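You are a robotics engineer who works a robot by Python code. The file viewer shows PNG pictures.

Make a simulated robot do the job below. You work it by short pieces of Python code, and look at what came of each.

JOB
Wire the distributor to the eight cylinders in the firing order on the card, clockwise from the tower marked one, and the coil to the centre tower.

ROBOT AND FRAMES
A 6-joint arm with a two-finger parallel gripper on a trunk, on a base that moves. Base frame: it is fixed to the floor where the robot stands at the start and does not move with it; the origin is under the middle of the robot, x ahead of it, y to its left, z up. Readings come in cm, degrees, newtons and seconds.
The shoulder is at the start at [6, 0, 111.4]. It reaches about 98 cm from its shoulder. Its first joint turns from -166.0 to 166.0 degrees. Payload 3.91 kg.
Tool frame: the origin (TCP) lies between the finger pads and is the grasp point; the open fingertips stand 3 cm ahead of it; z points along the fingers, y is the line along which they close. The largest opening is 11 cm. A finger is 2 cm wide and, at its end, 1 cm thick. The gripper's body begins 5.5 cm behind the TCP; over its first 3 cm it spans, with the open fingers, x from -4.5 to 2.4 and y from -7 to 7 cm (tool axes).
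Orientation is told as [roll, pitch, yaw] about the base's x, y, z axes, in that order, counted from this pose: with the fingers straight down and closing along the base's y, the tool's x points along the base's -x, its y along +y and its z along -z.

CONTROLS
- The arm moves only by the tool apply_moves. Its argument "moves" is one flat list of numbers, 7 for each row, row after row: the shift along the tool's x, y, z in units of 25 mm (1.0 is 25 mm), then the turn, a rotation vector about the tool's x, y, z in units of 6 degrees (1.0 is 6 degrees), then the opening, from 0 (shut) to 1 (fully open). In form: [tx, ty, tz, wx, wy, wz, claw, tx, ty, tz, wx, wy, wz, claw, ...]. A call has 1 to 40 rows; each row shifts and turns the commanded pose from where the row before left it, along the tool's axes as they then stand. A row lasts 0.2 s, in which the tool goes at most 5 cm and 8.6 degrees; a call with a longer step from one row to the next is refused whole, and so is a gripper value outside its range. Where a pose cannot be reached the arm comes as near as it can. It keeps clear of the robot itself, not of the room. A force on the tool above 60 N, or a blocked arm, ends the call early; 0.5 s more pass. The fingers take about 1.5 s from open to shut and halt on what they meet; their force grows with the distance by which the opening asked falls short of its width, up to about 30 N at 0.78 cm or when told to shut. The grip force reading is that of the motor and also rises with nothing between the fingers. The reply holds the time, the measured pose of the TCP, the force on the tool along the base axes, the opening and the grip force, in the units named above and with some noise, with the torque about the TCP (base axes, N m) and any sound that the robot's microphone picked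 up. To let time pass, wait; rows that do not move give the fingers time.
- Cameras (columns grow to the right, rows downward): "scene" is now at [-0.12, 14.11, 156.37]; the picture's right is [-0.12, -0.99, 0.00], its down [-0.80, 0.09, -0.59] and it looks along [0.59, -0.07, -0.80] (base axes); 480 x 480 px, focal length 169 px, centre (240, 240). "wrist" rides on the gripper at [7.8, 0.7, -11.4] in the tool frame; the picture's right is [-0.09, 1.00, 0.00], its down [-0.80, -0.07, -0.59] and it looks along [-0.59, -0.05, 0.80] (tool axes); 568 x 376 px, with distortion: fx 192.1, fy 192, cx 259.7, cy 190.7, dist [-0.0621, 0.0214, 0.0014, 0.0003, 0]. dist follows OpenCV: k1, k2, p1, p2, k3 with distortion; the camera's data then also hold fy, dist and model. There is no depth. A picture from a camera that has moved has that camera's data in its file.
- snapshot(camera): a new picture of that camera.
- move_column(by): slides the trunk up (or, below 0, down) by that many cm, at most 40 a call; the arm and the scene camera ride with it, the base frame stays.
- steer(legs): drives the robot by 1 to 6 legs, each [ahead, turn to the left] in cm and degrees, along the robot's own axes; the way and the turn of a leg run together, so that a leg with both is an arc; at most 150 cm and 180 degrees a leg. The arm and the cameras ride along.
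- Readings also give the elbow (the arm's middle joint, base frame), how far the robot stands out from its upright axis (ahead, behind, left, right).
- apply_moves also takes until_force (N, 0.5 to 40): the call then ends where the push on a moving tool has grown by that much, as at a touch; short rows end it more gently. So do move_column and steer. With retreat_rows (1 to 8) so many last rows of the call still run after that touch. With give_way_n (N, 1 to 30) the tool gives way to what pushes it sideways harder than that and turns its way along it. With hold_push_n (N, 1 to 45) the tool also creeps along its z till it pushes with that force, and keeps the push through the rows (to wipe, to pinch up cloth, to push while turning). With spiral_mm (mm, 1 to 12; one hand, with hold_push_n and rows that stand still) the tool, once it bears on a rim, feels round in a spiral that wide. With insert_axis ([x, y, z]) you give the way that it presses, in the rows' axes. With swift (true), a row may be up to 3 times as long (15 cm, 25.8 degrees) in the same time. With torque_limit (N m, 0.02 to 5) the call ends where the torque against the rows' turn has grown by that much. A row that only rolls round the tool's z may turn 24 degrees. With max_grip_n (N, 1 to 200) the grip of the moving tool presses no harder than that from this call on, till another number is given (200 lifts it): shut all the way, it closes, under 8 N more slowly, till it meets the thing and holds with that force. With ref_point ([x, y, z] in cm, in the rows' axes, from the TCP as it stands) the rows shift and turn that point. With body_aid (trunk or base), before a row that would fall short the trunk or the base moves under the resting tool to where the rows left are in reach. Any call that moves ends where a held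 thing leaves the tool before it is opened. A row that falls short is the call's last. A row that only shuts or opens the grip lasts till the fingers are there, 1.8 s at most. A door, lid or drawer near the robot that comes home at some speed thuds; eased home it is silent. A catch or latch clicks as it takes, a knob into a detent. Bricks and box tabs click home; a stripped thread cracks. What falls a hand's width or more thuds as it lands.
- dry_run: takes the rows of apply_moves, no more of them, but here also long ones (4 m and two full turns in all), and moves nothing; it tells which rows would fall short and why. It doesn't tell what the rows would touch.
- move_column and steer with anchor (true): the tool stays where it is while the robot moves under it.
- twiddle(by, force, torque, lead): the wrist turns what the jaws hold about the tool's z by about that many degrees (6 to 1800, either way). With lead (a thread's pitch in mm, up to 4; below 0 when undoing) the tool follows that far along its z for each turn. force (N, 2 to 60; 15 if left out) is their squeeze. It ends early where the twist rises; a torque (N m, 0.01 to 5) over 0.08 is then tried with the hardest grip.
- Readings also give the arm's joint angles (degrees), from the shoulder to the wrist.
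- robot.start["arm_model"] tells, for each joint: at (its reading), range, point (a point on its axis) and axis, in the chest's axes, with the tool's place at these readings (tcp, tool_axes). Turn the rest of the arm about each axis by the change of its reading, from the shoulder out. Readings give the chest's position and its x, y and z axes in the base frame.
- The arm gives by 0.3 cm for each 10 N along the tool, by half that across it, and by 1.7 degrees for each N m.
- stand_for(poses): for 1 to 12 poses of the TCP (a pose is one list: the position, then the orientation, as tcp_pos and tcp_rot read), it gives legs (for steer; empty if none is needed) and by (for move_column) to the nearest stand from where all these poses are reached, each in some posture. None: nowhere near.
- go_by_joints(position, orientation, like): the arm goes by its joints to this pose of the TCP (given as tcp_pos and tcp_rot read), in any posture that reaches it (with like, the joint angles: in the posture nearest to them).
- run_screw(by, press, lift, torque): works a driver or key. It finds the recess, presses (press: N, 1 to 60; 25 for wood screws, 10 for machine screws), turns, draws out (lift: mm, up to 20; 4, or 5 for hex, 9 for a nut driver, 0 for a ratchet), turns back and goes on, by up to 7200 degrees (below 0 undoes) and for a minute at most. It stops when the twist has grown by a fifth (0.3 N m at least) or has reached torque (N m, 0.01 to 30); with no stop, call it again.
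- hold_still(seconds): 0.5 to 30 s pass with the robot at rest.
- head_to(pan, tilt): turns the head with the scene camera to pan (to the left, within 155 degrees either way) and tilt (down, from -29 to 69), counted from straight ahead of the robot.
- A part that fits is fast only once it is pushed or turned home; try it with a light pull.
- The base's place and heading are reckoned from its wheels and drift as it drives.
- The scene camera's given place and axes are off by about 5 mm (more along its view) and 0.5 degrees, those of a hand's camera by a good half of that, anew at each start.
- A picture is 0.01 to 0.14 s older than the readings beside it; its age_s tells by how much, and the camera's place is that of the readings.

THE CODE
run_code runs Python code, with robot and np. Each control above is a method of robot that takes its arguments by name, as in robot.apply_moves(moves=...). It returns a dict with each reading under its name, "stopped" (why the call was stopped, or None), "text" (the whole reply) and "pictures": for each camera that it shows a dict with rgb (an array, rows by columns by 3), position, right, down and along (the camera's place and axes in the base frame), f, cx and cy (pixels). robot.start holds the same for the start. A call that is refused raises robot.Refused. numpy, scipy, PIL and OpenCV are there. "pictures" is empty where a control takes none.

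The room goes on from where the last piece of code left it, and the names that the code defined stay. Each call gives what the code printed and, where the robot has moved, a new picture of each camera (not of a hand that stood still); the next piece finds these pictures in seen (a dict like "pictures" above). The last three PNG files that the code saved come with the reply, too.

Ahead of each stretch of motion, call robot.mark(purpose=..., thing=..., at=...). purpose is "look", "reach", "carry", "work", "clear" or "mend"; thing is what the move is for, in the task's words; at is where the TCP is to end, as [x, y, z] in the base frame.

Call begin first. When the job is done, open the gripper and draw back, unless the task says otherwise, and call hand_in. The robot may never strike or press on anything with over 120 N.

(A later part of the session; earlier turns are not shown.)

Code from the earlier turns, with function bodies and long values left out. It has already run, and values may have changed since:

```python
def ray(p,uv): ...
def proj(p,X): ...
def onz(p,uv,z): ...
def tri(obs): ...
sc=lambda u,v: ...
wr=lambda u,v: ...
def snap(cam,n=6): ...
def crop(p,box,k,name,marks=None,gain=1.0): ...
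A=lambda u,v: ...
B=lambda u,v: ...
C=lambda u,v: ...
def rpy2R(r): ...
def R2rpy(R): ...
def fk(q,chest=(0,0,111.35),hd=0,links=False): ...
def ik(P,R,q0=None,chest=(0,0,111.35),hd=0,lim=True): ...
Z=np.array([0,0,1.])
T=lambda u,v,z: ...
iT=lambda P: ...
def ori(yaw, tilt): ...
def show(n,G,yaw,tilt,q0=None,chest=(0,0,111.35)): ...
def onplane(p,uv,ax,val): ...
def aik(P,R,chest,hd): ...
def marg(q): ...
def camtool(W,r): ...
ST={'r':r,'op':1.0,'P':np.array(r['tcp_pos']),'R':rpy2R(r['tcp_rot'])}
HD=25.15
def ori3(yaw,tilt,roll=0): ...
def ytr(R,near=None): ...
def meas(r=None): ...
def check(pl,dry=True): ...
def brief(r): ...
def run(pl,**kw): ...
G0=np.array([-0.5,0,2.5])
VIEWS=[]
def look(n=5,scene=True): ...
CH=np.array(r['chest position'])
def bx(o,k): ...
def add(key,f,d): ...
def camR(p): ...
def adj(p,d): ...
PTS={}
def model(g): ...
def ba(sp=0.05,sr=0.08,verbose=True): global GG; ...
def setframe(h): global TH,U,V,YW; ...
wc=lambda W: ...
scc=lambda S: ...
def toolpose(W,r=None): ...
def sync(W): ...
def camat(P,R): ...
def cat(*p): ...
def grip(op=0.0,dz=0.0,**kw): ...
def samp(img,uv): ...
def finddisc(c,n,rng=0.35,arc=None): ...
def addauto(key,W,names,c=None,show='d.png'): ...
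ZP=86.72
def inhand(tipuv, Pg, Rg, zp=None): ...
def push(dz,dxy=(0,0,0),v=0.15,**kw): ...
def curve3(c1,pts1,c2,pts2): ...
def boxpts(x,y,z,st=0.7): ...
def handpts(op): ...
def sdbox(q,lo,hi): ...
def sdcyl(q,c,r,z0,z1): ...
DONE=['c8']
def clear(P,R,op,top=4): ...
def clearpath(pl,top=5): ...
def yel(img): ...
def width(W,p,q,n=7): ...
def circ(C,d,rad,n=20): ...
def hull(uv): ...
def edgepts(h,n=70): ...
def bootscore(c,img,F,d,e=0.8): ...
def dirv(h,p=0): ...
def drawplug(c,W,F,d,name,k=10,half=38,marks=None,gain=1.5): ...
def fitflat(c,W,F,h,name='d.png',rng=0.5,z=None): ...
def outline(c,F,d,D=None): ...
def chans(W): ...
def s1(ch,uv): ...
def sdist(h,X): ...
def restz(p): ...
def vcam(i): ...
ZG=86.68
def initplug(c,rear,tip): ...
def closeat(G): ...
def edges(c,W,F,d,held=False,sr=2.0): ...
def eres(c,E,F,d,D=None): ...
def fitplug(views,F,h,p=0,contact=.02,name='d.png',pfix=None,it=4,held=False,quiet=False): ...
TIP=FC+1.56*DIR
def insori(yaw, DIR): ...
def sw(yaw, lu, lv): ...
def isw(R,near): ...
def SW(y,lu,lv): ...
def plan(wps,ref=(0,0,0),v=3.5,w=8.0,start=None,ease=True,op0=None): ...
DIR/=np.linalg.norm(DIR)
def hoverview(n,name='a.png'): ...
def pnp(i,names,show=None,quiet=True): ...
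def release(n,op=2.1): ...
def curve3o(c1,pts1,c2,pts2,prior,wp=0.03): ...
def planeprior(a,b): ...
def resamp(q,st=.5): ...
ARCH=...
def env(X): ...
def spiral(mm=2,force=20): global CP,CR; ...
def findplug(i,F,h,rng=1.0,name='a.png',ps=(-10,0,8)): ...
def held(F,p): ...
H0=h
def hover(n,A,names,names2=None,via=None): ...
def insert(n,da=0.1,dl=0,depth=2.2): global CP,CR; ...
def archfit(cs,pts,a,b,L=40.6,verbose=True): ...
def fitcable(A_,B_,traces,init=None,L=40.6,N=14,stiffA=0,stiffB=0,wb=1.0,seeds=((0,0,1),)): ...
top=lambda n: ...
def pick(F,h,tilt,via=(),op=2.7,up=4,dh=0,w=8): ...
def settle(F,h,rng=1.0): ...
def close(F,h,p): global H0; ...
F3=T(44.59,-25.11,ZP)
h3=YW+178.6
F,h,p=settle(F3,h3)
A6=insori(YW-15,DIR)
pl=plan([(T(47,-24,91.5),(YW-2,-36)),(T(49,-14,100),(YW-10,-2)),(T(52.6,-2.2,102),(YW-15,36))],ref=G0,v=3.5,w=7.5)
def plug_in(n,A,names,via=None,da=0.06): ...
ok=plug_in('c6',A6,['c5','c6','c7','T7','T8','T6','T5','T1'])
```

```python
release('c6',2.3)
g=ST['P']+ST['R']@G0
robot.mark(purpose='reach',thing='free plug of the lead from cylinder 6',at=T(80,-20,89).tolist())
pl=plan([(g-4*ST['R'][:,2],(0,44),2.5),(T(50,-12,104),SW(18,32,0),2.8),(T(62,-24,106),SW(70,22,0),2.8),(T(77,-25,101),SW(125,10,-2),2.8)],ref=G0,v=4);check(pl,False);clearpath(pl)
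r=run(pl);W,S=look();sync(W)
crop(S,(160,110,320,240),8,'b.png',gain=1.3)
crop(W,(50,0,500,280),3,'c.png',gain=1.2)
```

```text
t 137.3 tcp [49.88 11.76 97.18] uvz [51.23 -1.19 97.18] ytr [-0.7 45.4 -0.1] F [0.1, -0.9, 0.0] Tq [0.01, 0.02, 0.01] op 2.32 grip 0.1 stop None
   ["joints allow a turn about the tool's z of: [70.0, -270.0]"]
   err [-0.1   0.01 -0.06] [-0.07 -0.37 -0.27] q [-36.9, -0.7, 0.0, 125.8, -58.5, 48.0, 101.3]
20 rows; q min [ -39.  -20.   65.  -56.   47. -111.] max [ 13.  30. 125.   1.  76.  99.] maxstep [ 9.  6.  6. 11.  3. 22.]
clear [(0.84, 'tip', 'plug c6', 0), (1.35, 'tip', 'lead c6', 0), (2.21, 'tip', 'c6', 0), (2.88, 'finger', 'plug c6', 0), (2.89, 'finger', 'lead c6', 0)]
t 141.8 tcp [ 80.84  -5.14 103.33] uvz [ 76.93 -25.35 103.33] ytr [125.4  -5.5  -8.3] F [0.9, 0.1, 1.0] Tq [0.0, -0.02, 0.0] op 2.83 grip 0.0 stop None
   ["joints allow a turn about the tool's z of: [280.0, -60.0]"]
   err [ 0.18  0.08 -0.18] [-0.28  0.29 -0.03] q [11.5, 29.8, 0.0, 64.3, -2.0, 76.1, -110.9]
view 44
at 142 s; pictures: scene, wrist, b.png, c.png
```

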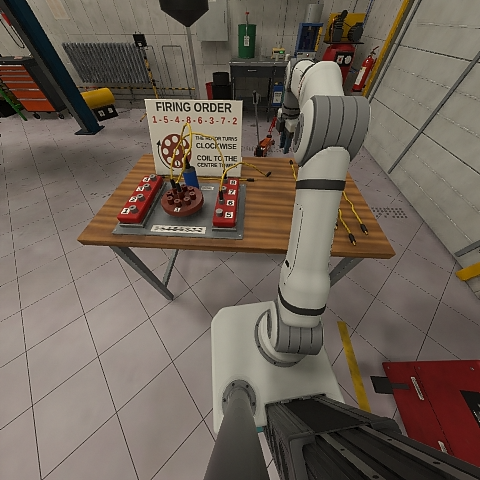

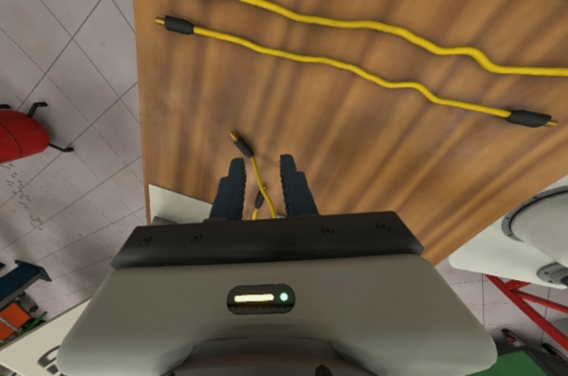

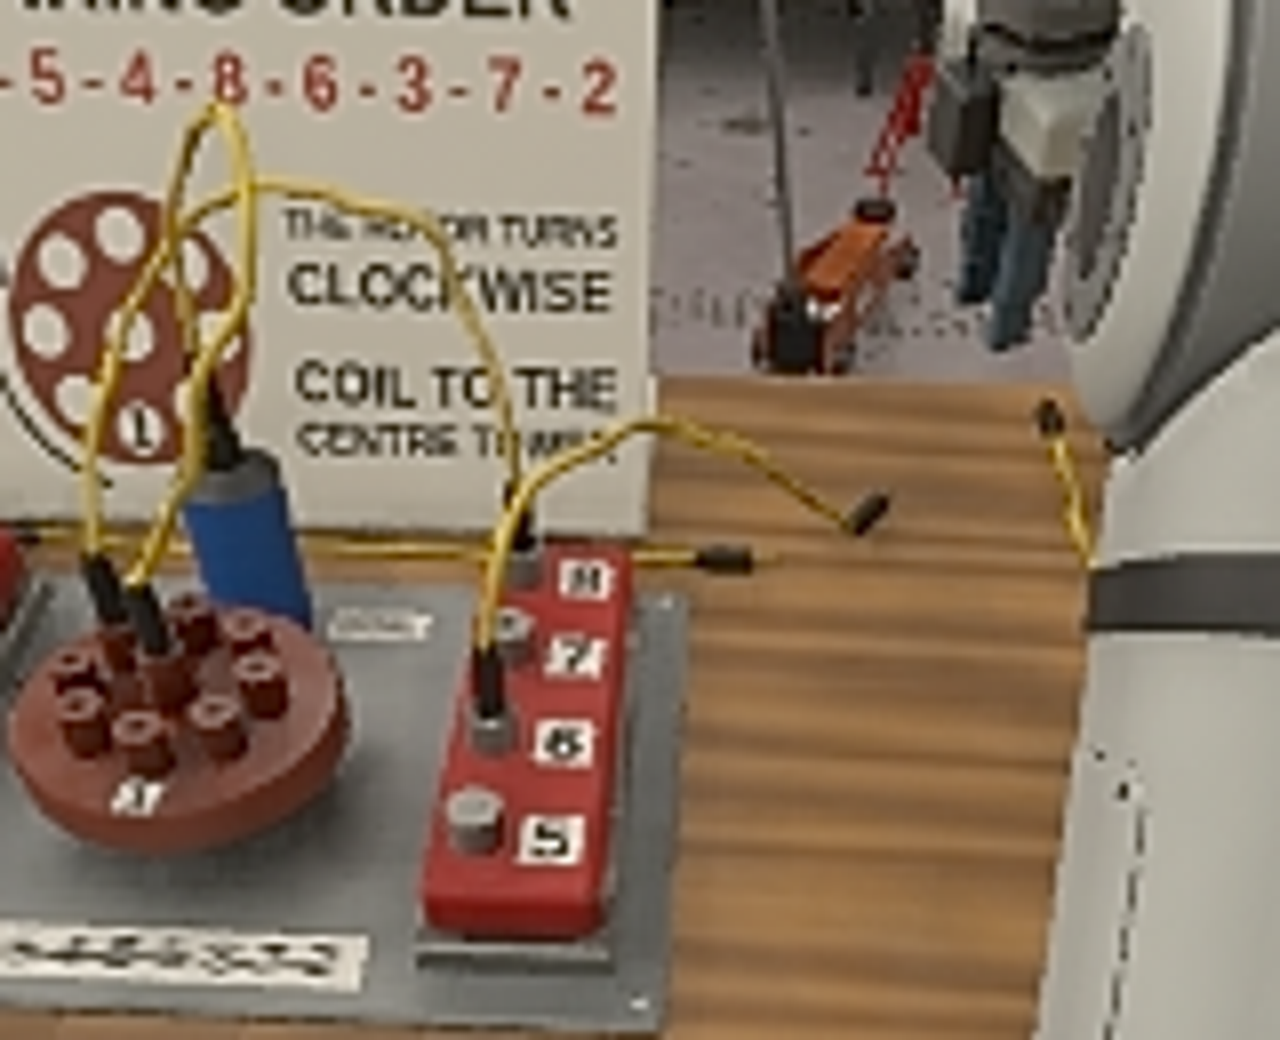

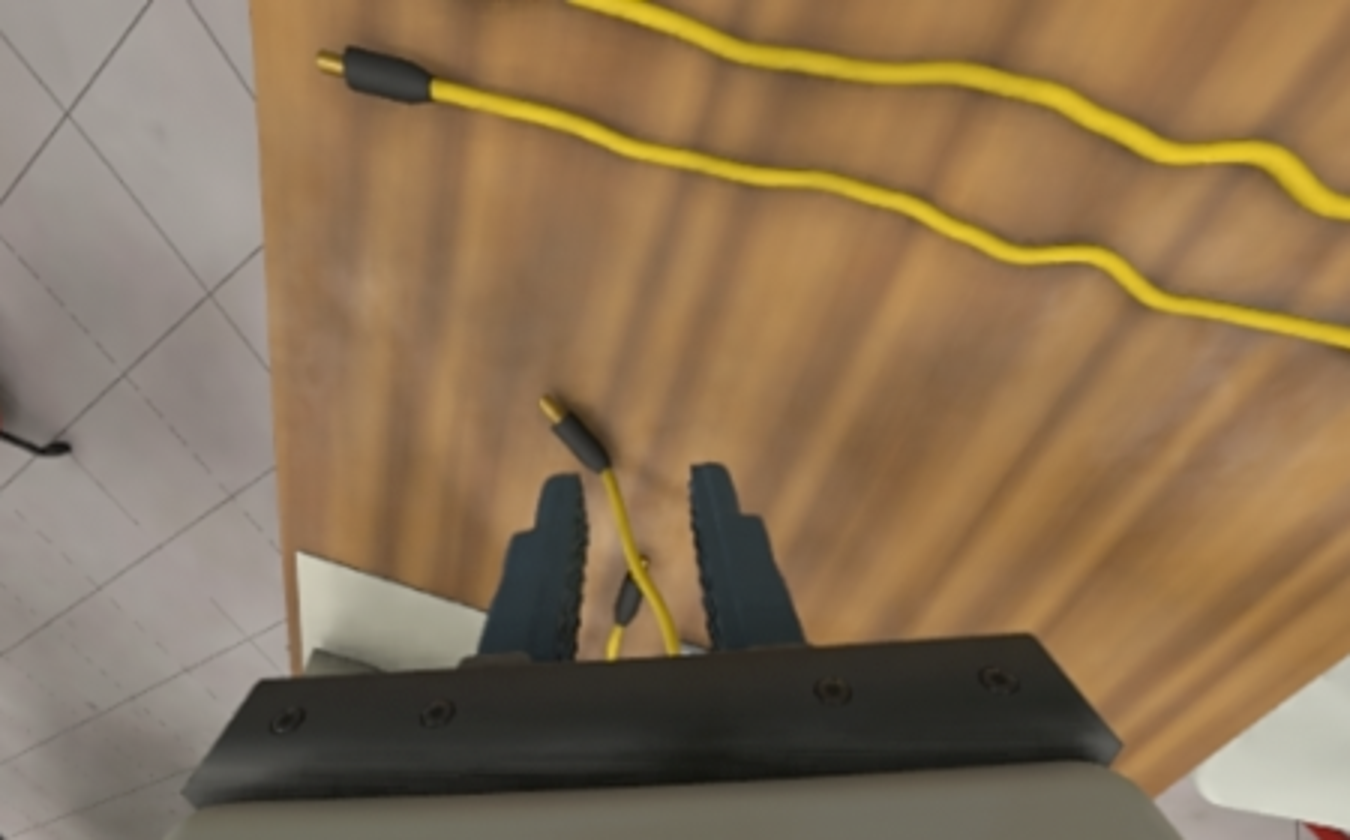

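```python
import inspect
print(ST.keys(),len(VIEWS),DONE,ARCH.keys())
c,Wv=vcam(-1);F,h=initplug(c,(251.7,156),(231,132));print(iT(F),h)
F,h,p=findplug(-1,F,h);print(iT(F),h,p)
```

```text
<lambda> (n)
dict_keys(['r', 'op', 'P', 'R', 'yaw']) 45 ['c8', 'T4', 'coil', 'TC', 'c6'] dict_keys(['a8', 'ac'])
[ 82.47 -21.82  86.72] -19.378680620097764
plug front [ 82.49 -21.71  86.72] heading from u -30.8 pitch 3.9 above rest 0.00 rms 0.196 [92]
plug front [ 82.52 -21.72  86.75] heading from u -31.9 pitch -0.5 above rest 0.00 rms 0.298 [101]
plug front [ 82.52 -21.73  86.77] heading from u -32.2 pitch -1.1 above rest 0.00 rms 0.300 [101]
[ 82.49 -21.71  86.72] -16.23652525708879 3.9020377688873804
at 142 s; pictures: a.png
```

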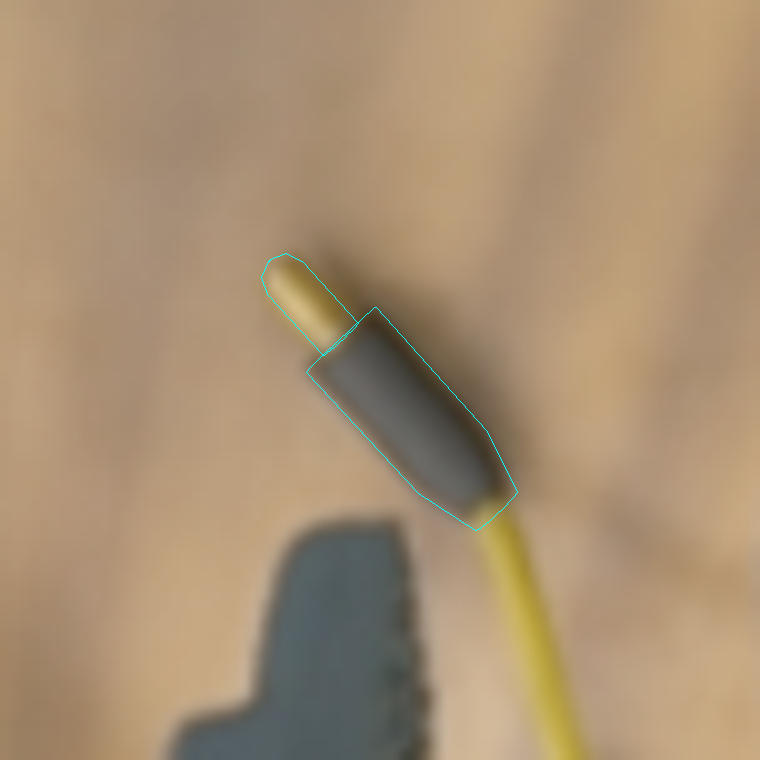

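```python
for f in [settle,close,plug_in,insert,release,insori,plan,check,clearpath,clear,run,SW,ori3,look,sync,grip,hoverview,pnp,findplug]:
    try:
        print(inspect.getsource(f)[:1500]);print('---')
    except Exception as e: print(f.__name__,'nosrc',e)
from PIL import Image
print(type(VIEWS[-1]), type(W), type(S))
Image.fromarray(W['rgb']).resize((1136,752),Image.LANCZOS).save('a.png')
crop(S,(100,60,400,300),4,'b.png')
print(ST)
```

```text
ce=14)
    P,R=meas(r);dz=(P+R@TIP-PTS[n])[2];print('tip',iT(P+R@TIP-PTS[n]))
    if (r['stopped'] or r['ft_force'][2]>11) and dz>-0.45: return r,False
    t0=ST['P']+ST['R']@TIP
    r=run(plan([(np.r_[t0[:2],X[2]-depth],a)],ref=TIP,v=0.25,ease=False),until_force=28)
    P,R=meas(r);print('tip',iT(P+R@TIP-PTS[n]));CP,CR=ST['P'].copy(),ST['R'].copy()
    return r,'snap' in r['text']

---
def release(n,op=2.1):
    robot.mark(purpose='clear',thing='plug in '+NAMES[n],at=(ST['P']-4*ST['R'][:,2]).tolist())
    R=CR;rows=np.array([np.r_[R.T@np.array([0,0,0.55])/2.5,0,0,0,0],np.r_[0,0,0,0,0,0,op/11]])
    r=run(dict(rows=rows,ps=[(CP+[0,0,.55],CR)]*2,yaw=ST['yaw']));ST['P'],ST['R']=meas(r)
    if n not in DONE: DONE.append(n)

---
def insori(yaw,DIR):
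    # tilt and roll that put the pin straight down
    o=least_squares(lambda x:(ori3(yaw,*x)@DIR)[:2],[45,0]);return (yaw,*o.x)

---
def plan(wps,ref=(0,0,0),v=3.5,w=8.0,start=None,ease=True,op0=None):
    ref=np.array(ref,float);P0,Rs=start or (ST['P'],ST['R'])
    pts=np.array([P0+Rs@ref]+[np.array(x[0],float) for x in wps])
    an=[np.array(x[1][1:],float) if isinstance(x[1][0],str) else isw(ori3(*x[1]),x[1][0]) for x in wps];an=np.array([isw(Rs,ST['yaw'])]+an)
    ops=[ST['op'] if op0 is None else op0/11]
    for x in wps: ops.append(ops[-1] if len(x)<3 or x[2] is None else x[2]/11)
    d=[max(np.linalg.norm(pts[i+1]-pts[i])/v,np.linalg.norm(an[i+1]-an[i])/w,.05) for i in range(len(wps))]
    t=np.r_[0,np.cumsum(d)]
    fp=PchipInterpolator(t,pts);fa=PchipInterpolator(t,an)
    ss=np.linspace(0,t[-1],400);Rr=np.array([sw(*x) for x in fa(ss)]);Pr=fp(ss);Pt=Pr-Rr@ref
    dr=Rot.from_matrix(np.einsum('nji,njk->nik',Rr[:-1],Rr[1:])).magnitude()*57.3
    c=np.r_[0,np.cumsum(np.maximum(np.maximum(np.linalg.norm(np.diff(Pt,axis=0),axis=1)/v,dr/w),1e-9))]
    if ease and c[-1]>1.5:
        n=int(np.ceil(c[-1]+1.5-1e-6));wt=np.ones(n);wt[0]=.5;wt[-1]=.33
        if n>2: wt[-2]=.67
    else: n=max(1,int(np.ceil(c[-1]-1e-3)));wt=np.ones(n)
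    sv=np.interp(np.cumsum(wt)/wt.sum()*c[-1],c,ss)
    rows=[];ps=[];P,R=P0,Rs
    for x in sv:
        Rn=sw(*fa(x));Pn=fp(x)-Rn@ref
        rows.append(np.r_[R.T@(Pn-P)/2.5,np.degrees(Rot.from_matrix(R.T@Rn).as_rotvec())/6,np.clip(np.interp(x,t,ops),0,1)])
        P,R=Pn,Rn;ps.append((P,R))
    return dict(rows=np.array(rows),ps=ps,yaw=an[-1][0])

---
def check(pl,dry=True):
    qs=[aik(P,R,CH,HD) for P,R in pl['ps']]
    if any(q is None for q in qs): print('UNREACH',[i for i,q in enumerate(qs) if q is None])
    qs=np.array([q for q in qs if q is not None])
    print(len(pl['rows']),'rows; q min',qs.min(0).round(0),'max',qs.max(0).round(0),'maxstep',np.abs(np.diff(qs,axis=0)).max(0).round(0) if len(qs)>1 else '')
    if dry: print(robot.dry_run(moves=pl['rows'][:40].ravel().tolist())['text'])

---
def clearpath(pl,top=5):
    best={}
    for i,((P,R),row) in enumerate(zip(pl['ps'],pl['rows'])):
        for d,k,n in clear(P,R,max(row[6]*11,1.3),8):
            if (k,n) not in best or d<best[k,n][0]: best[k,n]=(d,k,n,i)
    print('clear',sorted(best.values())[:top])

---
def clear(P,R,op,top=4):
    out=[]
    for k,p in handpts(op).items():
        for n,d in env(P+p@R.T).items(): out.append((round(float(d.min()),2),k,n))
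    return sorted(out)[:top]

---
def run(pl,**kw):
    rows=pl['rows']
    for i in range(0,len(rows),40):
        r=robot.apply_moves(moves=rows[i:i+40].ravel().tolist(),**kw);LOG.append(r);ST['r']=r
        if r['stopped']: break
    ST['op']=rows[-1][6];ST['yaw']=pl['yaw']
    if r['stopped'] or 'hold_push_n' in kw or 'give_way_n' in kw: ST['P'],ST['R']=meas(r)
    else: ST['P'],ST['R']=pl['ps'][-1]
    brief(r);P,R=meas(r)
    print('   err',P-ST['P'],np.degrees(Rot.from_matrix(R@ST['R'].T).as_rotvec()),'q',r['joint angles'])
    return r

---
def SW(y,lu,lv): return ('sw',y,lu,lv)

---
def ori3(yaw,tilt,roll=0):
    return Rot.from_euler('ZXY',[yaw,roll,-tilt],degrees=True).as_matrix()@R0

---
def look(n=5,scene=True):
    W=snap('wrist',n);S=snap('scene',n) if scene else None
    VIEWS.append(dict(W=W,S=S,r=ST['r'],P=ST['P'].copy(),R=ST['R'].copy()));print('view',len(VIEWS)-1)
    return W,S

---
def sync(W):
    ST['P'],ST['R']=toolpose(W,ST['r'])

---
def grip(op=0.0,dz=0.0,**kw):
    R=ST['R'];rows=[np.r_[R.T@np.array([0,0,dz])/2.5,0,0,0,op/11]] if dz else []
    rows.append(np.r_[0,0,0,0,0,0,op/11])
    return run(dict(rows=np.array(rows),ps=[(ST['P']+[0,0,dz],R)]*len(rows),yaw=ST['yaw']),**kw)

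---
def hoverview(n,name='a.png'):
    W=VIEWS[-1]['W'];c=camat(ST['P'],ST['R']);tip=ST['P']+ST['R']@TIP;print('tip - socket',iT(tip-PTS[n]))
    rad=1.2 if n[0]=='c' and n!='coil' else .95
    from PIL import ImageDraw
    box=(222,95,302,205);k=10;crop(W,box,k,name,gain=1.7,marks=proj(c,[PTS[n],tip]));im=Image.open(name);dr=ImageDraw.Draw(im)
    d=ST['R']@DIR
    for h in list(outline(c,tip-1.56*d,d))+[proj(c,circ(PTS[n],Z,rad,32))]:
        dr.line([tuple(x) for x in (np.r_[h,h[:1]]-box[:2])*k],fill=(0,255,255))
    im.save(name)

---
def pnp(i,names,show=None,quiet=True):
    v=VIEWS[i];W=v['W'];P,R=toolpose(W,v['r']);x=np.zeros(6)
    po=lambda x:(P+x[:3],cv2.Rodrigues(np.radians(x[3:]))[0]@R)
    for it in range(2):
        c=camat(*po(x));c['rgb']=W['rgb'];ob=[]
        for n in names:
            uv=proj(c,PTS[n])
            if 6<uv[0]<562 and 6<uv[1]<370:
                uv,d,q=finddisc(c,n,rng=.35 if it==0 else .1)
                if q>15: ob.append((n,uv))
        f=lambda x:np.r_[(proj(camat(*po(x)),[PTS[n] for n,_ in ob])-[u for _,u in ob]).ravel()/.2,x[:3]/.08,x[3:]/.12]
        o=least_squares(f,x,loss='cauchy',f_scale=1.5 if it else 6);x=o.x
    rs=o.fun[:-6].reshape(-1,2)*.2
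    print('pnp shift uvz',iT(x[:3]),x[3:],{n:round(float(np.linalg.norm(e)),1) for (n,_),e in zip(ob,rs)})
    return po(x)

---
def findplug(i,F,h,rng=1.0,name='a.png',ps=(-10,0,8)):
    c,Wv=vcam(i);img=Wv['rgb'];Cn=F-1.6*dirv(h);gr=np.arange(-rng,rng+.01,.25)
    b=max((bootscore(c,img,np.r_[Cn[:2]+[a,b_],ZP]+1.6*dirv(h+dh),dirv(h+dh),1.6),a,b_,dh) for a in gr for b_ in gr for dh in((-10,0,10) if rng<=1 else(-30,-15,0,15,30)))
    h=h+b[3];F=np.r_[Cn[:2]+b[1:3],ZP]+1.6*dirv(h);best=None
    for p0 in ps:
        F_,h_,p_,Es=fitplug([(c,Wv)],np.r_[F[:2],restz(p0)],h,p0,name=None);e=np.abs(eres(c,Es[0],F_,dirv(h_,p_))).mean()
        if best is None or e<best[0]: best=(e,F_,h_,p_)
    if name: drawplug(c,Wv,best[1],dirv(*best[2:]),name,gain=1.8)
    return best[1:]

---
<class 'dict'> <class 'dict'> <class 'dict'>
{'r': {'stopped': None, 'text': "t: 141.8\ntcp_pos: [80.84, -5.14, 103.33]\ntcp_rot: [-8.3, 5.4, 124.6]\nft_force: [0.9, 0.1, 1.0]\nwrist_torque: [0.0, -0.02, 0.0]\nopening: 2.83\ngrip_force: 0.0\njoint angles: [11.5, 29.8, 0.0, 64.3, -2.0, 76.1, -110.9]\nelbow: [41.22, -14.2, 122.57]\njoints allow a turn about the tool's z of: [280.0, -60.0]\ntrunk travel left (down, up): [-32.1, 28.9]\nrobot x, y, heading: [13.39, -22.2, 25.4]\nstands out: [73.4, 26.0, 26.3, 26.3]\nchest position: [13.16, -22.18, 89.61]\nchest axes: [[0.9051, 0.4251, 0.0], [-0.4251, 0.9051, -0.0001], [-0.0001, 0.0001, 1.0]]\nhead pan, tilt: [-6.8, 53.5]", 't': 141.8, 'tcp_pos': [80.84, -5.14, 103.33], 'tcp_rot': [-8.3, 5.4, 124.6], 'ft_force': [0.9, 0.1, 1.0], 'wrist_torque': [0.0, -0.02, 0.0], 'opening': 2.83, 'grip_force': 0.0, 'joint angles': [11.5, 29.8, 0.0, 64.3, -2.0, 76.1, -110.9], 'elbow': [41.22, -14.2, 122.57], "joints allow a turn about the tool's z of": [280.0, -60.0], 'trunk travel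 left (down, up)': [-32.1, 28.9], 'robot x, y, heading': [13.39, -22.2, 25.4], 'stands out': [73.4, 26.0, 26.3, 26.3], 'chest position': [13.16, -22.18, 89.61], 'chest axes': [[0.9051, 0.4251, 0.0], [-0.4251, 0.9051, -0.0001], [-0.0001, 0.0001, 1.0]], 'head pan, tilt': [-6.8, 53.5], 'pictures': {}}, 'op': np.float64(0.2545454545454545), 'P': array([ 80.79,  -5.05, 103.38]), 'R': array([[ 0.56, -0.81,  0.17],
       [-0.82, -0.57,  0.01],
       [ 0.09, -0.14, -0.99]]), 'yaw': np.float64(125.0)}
at 142 s; pictures: a.png, b.png
```

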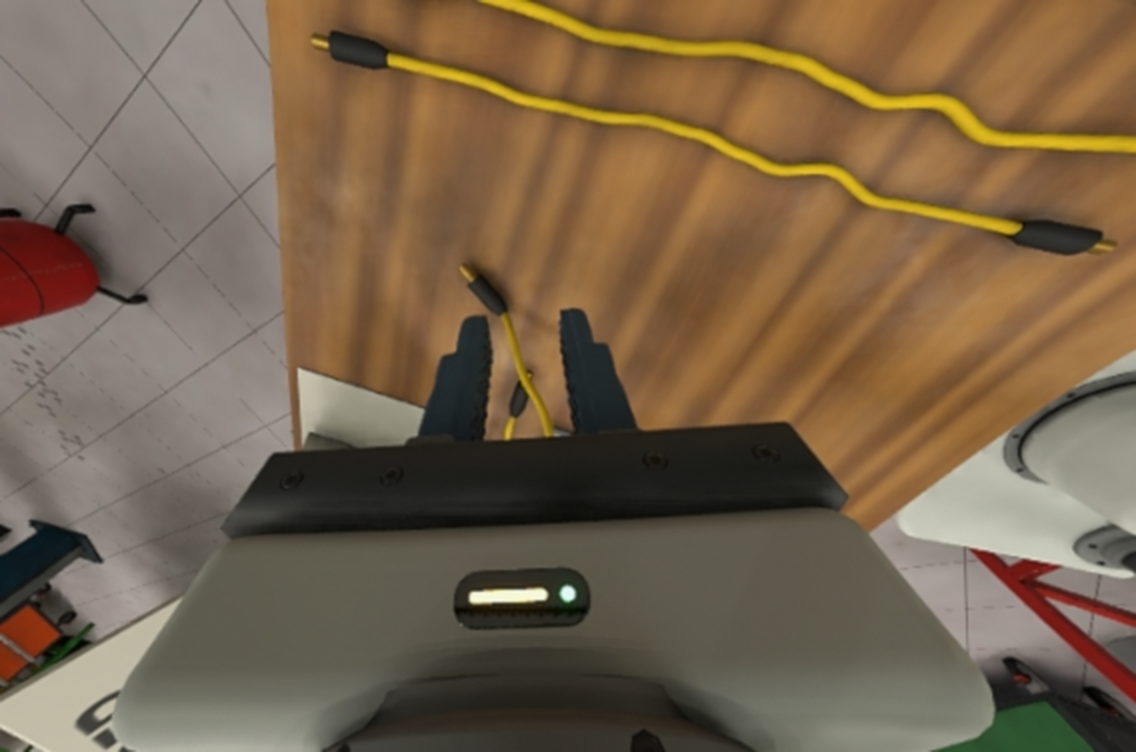

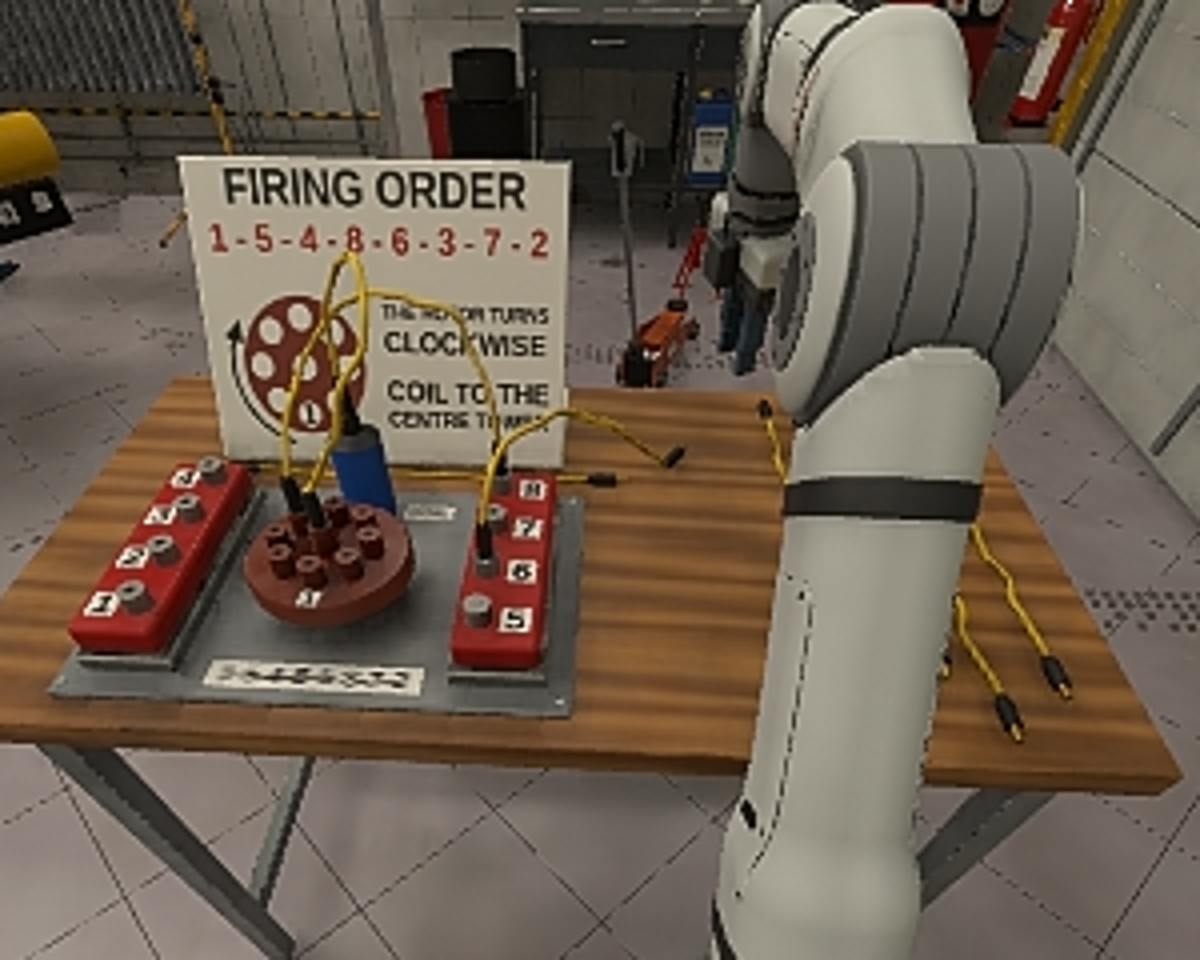

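```python
G=F-1.92*dirv(h);G[2]=ZG+.12;y=h+180
pl=plan([(G+[0,0,4.5],(y,-5),2.7),(G+[0,0,0.5],(y,-12),2.7),(G,(y,-36),2.7)],ref=G0,v=3.5,w=8)
check(pl,False);clearpath(pl)
print(iT(G))
# T5 check
for yw in (70,80,90,100):
  for al in (50,54):
    R=ori3(YW+yw,al);d=np.array([np.sin(np.radians(al)),0,np.cos(np.radians(al))]);tip=G0+3.48*d
    P=PTS['T5']-1.56*Z-R@tip
    print(yw,al,clear(P,R,1.3,6),aik(P,R,CH,HD).round(0))
```

```text
12 rows; q min [   1.   31.   54.  -40.   36. -145.] max [  11.   42.   91.   -2.   82. -111.] maxstep [ 2.  3.  9. 10. 12.  9.]
clear [(0.18, 'tip', 'table', 11), (2.45, 'finger', 'table', 11), (4.92, 'body', 'table', 11), (5.79, 'body', 'plate', 11), (5.91, 'body', 'card', 11)]
[ 80.84 -20.73  86.8 ]
70 50 [(-0.17, 'cam', 'plug c6'), (-0.03, 'body', 'ac'), (0.05, 'cam', 'lead c6'), (0.51, 'tip', 'T5'), (1.26, 'tip', 'plug T4'), (1.28, 'finger', 'plug TC')] [-16.  11. 111.  65.  35. -92.]
70 54 [(-0.36, 'cam', 'plug c6'), (-0.05, 'body', 'ac'), (0.02, 'cam', 'lead c6'), (0.47, 'tip', 'T5'), (1.27, 'tip', 'plug T4'), (1.29, 'finger', 'plug TC')] [ -16.   11.  114.   75.   35. -101.]
80 50 [(-0.05, 'body', 'ac'), (-0.02, 'cam', 'plug c6'), (0.17, 'cam', 'lead c6'), (0.51, 'tip', 'T5'), (1.44, 'tip', 'T6'), (1.52, 'tip', 'plug T4')] [-14.  14. 107.  63.  45. -97.]
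80 54 [(-0.21, 'cam', 'plug c6'), (-0.05, 'body', 'ac'), (0.17, 'cam', 'lead c6'), (0.47, 'tip', 'T5'), (1.41, 'tip', 'T6'), (1.53, 'tip', 'plug T4')] [ -13.   14.  109.   70.   46. -104.]
90 50 [(0.19, 'body', 'ac'), (0.51, 'tip', 'T5'), (1.34, 'tip', 'T6'), (1.77, 'tip', 'TC'), (1.79, 'tip', 'plug T4'), (2.01, 'finger', 'plug TC')] [ -12.   18.  102.   60.   55. -102.]
90 54 [(0.19, 'body', 'ac'), (0.47, 'tip', 'T5'), (1.3, 'tip', 'T6'), (1.76, 'tip', 'TC'), (1.8, 'tip', 'plug T4'), (1.84, 'cam', 'c7')] [ -11.   18.  104.   66.   56. -107.]
100 50 [(-0.08, 'body', 'ac'), (0.51, 'tip', 'T5'), (1.16, 'tip', 'T6'), (1.85, 'tip', 'TC'), (1.96, 'tip', 'plug T4'), (1.99, 'tip', 'plug TC')] [ -11.   22.   96.   57.   64. -106.]
100 54 [(0.25, 'body', 'ac'), (0.47, 'tip', 'T5'), (1.15, 'tip', 'T6'), (1.84, 'tip', 'TC'), (1.87, 'cam', 'c7'), (1.97, 'tip', 'plug T4')] [ -10.   22.   98.   61.   65. -110.]
at 142 s; pictures: none, as the robot has not moved
```

```python
robot.mark(purpose='reach',thing='free plug of the lead from cylinder 6',at=pl['ps'][-1][0].tolist())
r=run(pl)
F,h,p=settle(F,h)
Image.fromarray(VIEWS[-1]['W']['rgb']).resize((1136,752),Image.LANCZOS).save('b.png')
```

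```text
t 144.4 tcp [82.38  0.56 89.03] uvz [ 79.86 -20.22  89.03] ytr [163.9 -36.   -0.2] F [0.0, -0.5, -0.8] Tq [0.03, 0.05, 0.02] op 2.74 grip 0.0 stop None
   ["joints allow a turn about the tool's z of: [280.0, -60.0]"]
   err [-0.05 -0.05 -0.09] [ 0.23 -0.07  0.11] q [1.0, 30.8, 0.0, 91.1, -40.1, 35.9, -111.2]
view 45
plug front [ 82.57 -21.87  86.72] heading from u -32.5 pitch 1.5 above rest -0.00 rms 0.191 [87]
G0 [ 80.81 -20.76  86.75] wanted [ 80.95 -20.84  86.72]
at 144 s; pictures: scene, wrist, a.png, b.png
```

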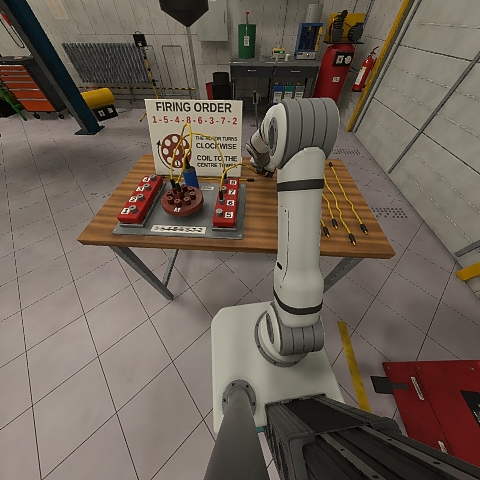

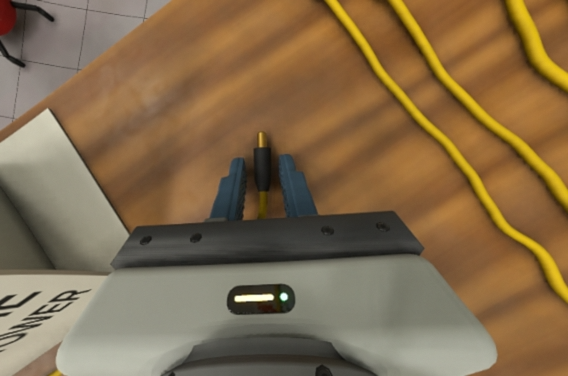

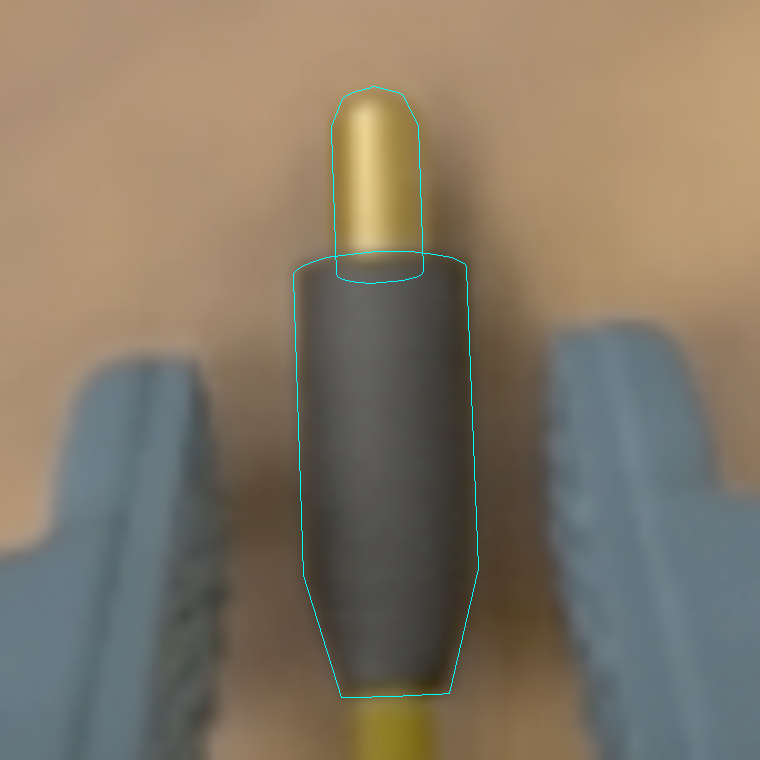

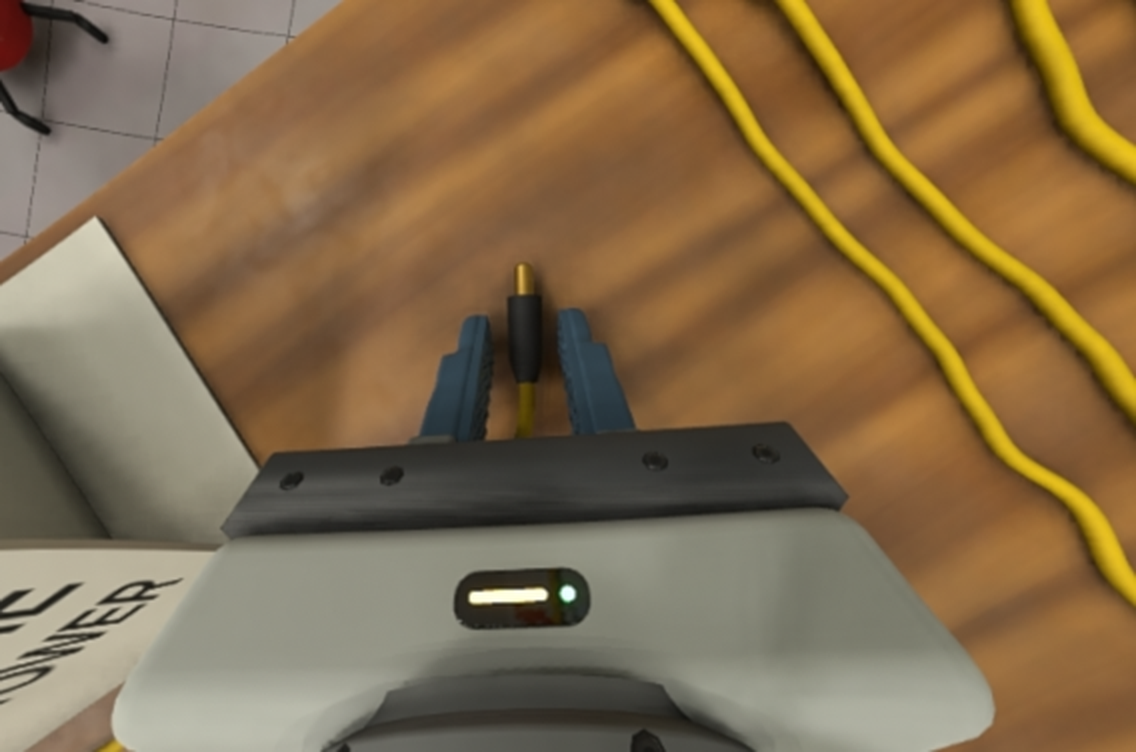

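```python
print(close(F,h,0))
A=insori(YW+92,DIR);print(A,DIR,TIP)
print(iT(PTS['T5']),iT(PTS['T6']),iT(PTS['TC']),iT(PTS['T4']))
print(ARCH['ac'][::max(1,len(ARCH['ac'])//14)].round(1));print(ARCH['a8'][::max(1,len(ARCH['a8'])//14)].round(1))
```

```text
t 145.1 tcp [82.52  0.53 89.14] uvz [ 79.99 -20.29  89.14] ytr [163.9 -36.   -0.2] F [-0.2, 0.3, -0.2] Tq [0.02, -0.02, 0.04] op 1.35 grip 30.3 stop None
   ["joints allow a turn about the tool's z of: [280.0, -60.0]"]
   err [-0.05  0.01  0.12] [ 0.04 -0.03  0.04] q [1.1, 31.0, 0.0, 90.8, -39.9, 35.9, -111.5]
view 46
held shift [-0.05 -0.05] FC [ 1.07 -0.05  3.67] DIR [0.81 0.   0.59] alpha 54.0 face beyond finger corner 0.51 axis over low corner 0.59
True
(106.6, np.float64(53.98661221438054), np.float64(-6.317900850720199e-10)) [0.81 0.   0.59] [2.33 0.01 4.59]
[58.98 13.53 94.98] [57.7  10.42 94.98] [54.59 13.53 95.78] [57.69 16.64 94.98]
[[ 54.6  13.5  99.4]
 [ 53.8  12.  101.2]
 [ 53.   10.6 103.1]
 [ 52.5   9.2 105.1]
 [ 52.4   8.2 107.4]
 [ 52.9   7.7 109.7]
 [ 53.7   7.8 112.1]
 [ 55.2   7.9 114.1]
 [ 57.3   7.6 115.3]
 [ 59.8   7.3 115.5]
 [ 61.9   7.3 114.4]
 [ 63.5   7.6 112.6]
 [ 64.6   8.1 110.4]
 [ 65.4   8.8 108.1]
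 [ 66.1   9.7 105.9]
 [ 66.9  11.2 104.1]
 [ 68.   13.  102.9]]
[[ 57.7  16.6  98.6]
 [ 59.8  17.   99.8]
 [ 62.   17.2 101.1]
 [ 64.1  17.1 102.4]
 [ 66.2  16.7 103.7]
 [ 68.1  15.8 105.1]
 [ 69.7  14.5 106.4]
 [ 70.9  12.7 107.7]
 [ 71.5  10.4 108.4]
 [ 71.5   8.  108.5]
 [ 71.2   5.5 108.3]
 [ 70.5   3.1 107.9]
 [ 69.6   1.2 106.8]
 [ 68.5  -0.1 105. ]
 [ 67.5  -1.1 102.9]
 [ 66.7  -1.7 100.6]
 [ 66.3  -1.8  98.2]]
at 145 s; pictures: scene, wrist, a.png
```

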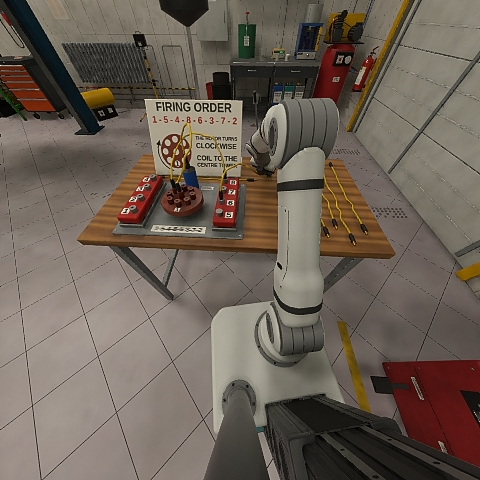

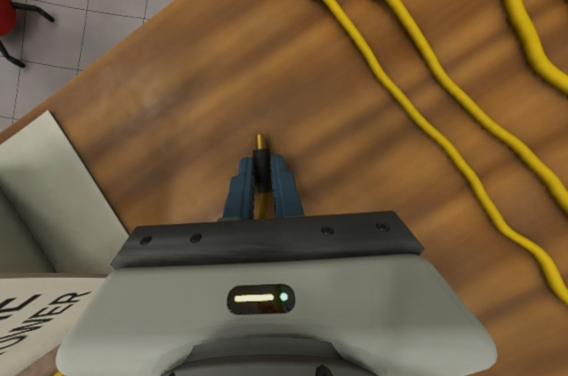

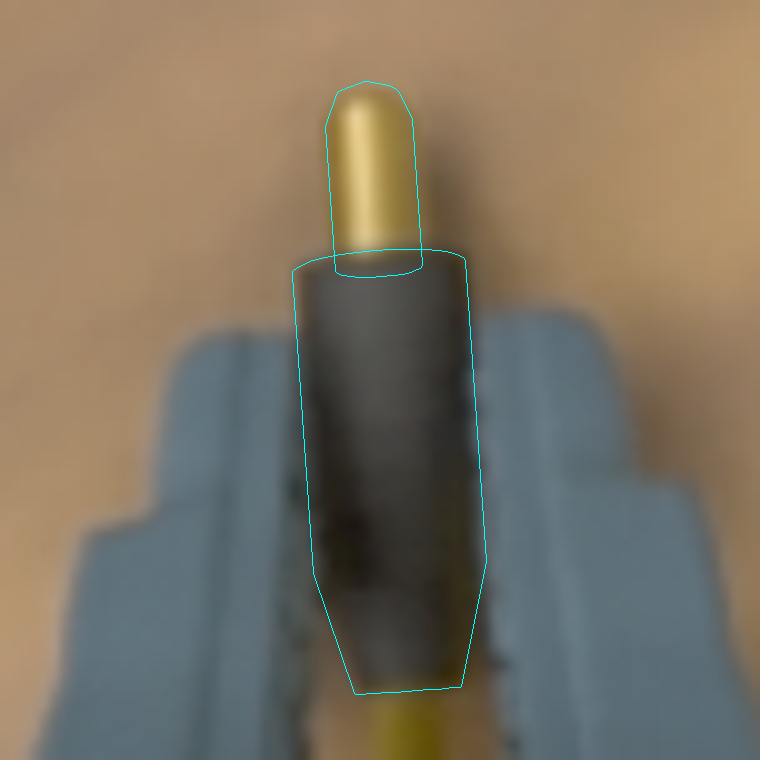

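```python
X=iT(PTS['T5'])
LP=PTS['T5']+7.6*Z-0.9*dirv(A[0])
pl=plan([(T(79.5,-20,92),(160,-27)),(T(67,-16,102),(125,18)),(T(59.8,-2,103.5),(108,42)),(LP,(A[0],A[1]-8,0))],ref=G0,v=3.8,w=8)
check(pl,False);clearpath(pl,8)
for (P,R) in pl['ps']: print(iT(P+R@G0).round(1),ytr(R,130).round(0) if hasattr(ytr(R,130),'round') else np.round(ytr(R,130)))
```

```text
19 rows; q min [ -12.   11.   67.  -34.   41. -127.] max [ 11.  30.  98.  50.  89. -91.] maxstep [ 4.  4.  6. 10. 10.  7.]
clear [(-0.27, 'body', 'ac', 17), (1.89, 'tip', 'table', 0), (2.36, 'wrist', 'ac', 18), (3.13, 'tip', 'ac', 18), (3.17, 'tip', 'plug TC', 18), (3.48, 'finger', 'ac', 18), (3.81, 'body', 'a8', 16), (4.01, 'tip', 'a8', 18)]
[ 80.5 -20.5  88.5] [163. -33.  -0.]
[ 79.5 -20.   91.9] [160. -27.   0.]
[ 78.1 -19.5  94.3] [156. -21.  -1.]
[ 76.6 -19.   96.1] [152. -14.  -2.]
[ 75.1 -18.6  97.6] [147.  -8.  -2.]
[ 73.5 -18.1  98.8] [142.  -2.  -2.]
[ 71.8 -17.6 100. ] [137.   4.  -1.]
[ 70.  -17.  100.9] [132.  10.  -0.]
[ 67.9 -16.3 101.7] [127.  16.   0.]
[ 65.7 -15.1 102.3] [122.  22.  -0.]
[ 63.8 -12.5 102.8] [117.  28.  -1.]
[ 62.1  -9.1 103.2] [113.  34.  -1.]
[ 60.8  -5.6 103.4] [110.  39.  -0.]
[ 59.8  -2.  103.5] [108.  42.   0.]
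[ 59.2   1.7 103.4] [107.  44.   0.]
[ 58.8   5.3 103.3] [107.  45.   0.]
[ 58.7   9.  103. ] [107.  46.   0.]
[ 58.9  11.4 102.7] [107.  46.   0.]
[ 59.   12.6 102.6] [107.  46.   0.]
at 145 s; pictures: none, as the robot has not moved
```

```python
robot.mark(purpose='carry',thing='plug of the cylinder 6 lead to the fifth tower clockwise',at=(PTS['T5']+0.55*Z-ori3(*A)@TIP).tolist())
r=run(pl);W,S=look();sync(W)
c=camat(ST['P'],ST['R'])
nm=['T1','T2','T3','T5','T6','T7','T8','c1','c2','c3','c4']
crop(W,(130,0,400,230),4,'a.png',marks=proj(c,[PTS[n] for n in nm]),gain=1.4)
crop(S,(120,90,300,250),5,'b.png')
```

```text
t 149.4 tcp [ 54.54  24.99 103.91] uvz [ 59.08  10.44 103.91] ytr [106.8  45.8   0.2] F [-0.9, 0.2, 0.4] Tq [0.02, -0.01, -0.03] op 1.35 grip 30.2 stop None
   ["joints allow a turn about the tool's z of: [260.0, -80.0]"]
   err [ 0.   -0.05 -0.04] [-0.24  0.15  0.22] q [-12.0, 15.5, 0.0, 94.3, 49.5, 62.0, -90.8]
view 47
at 150 s; pictures: scene, wrist, a.png, b.png
```

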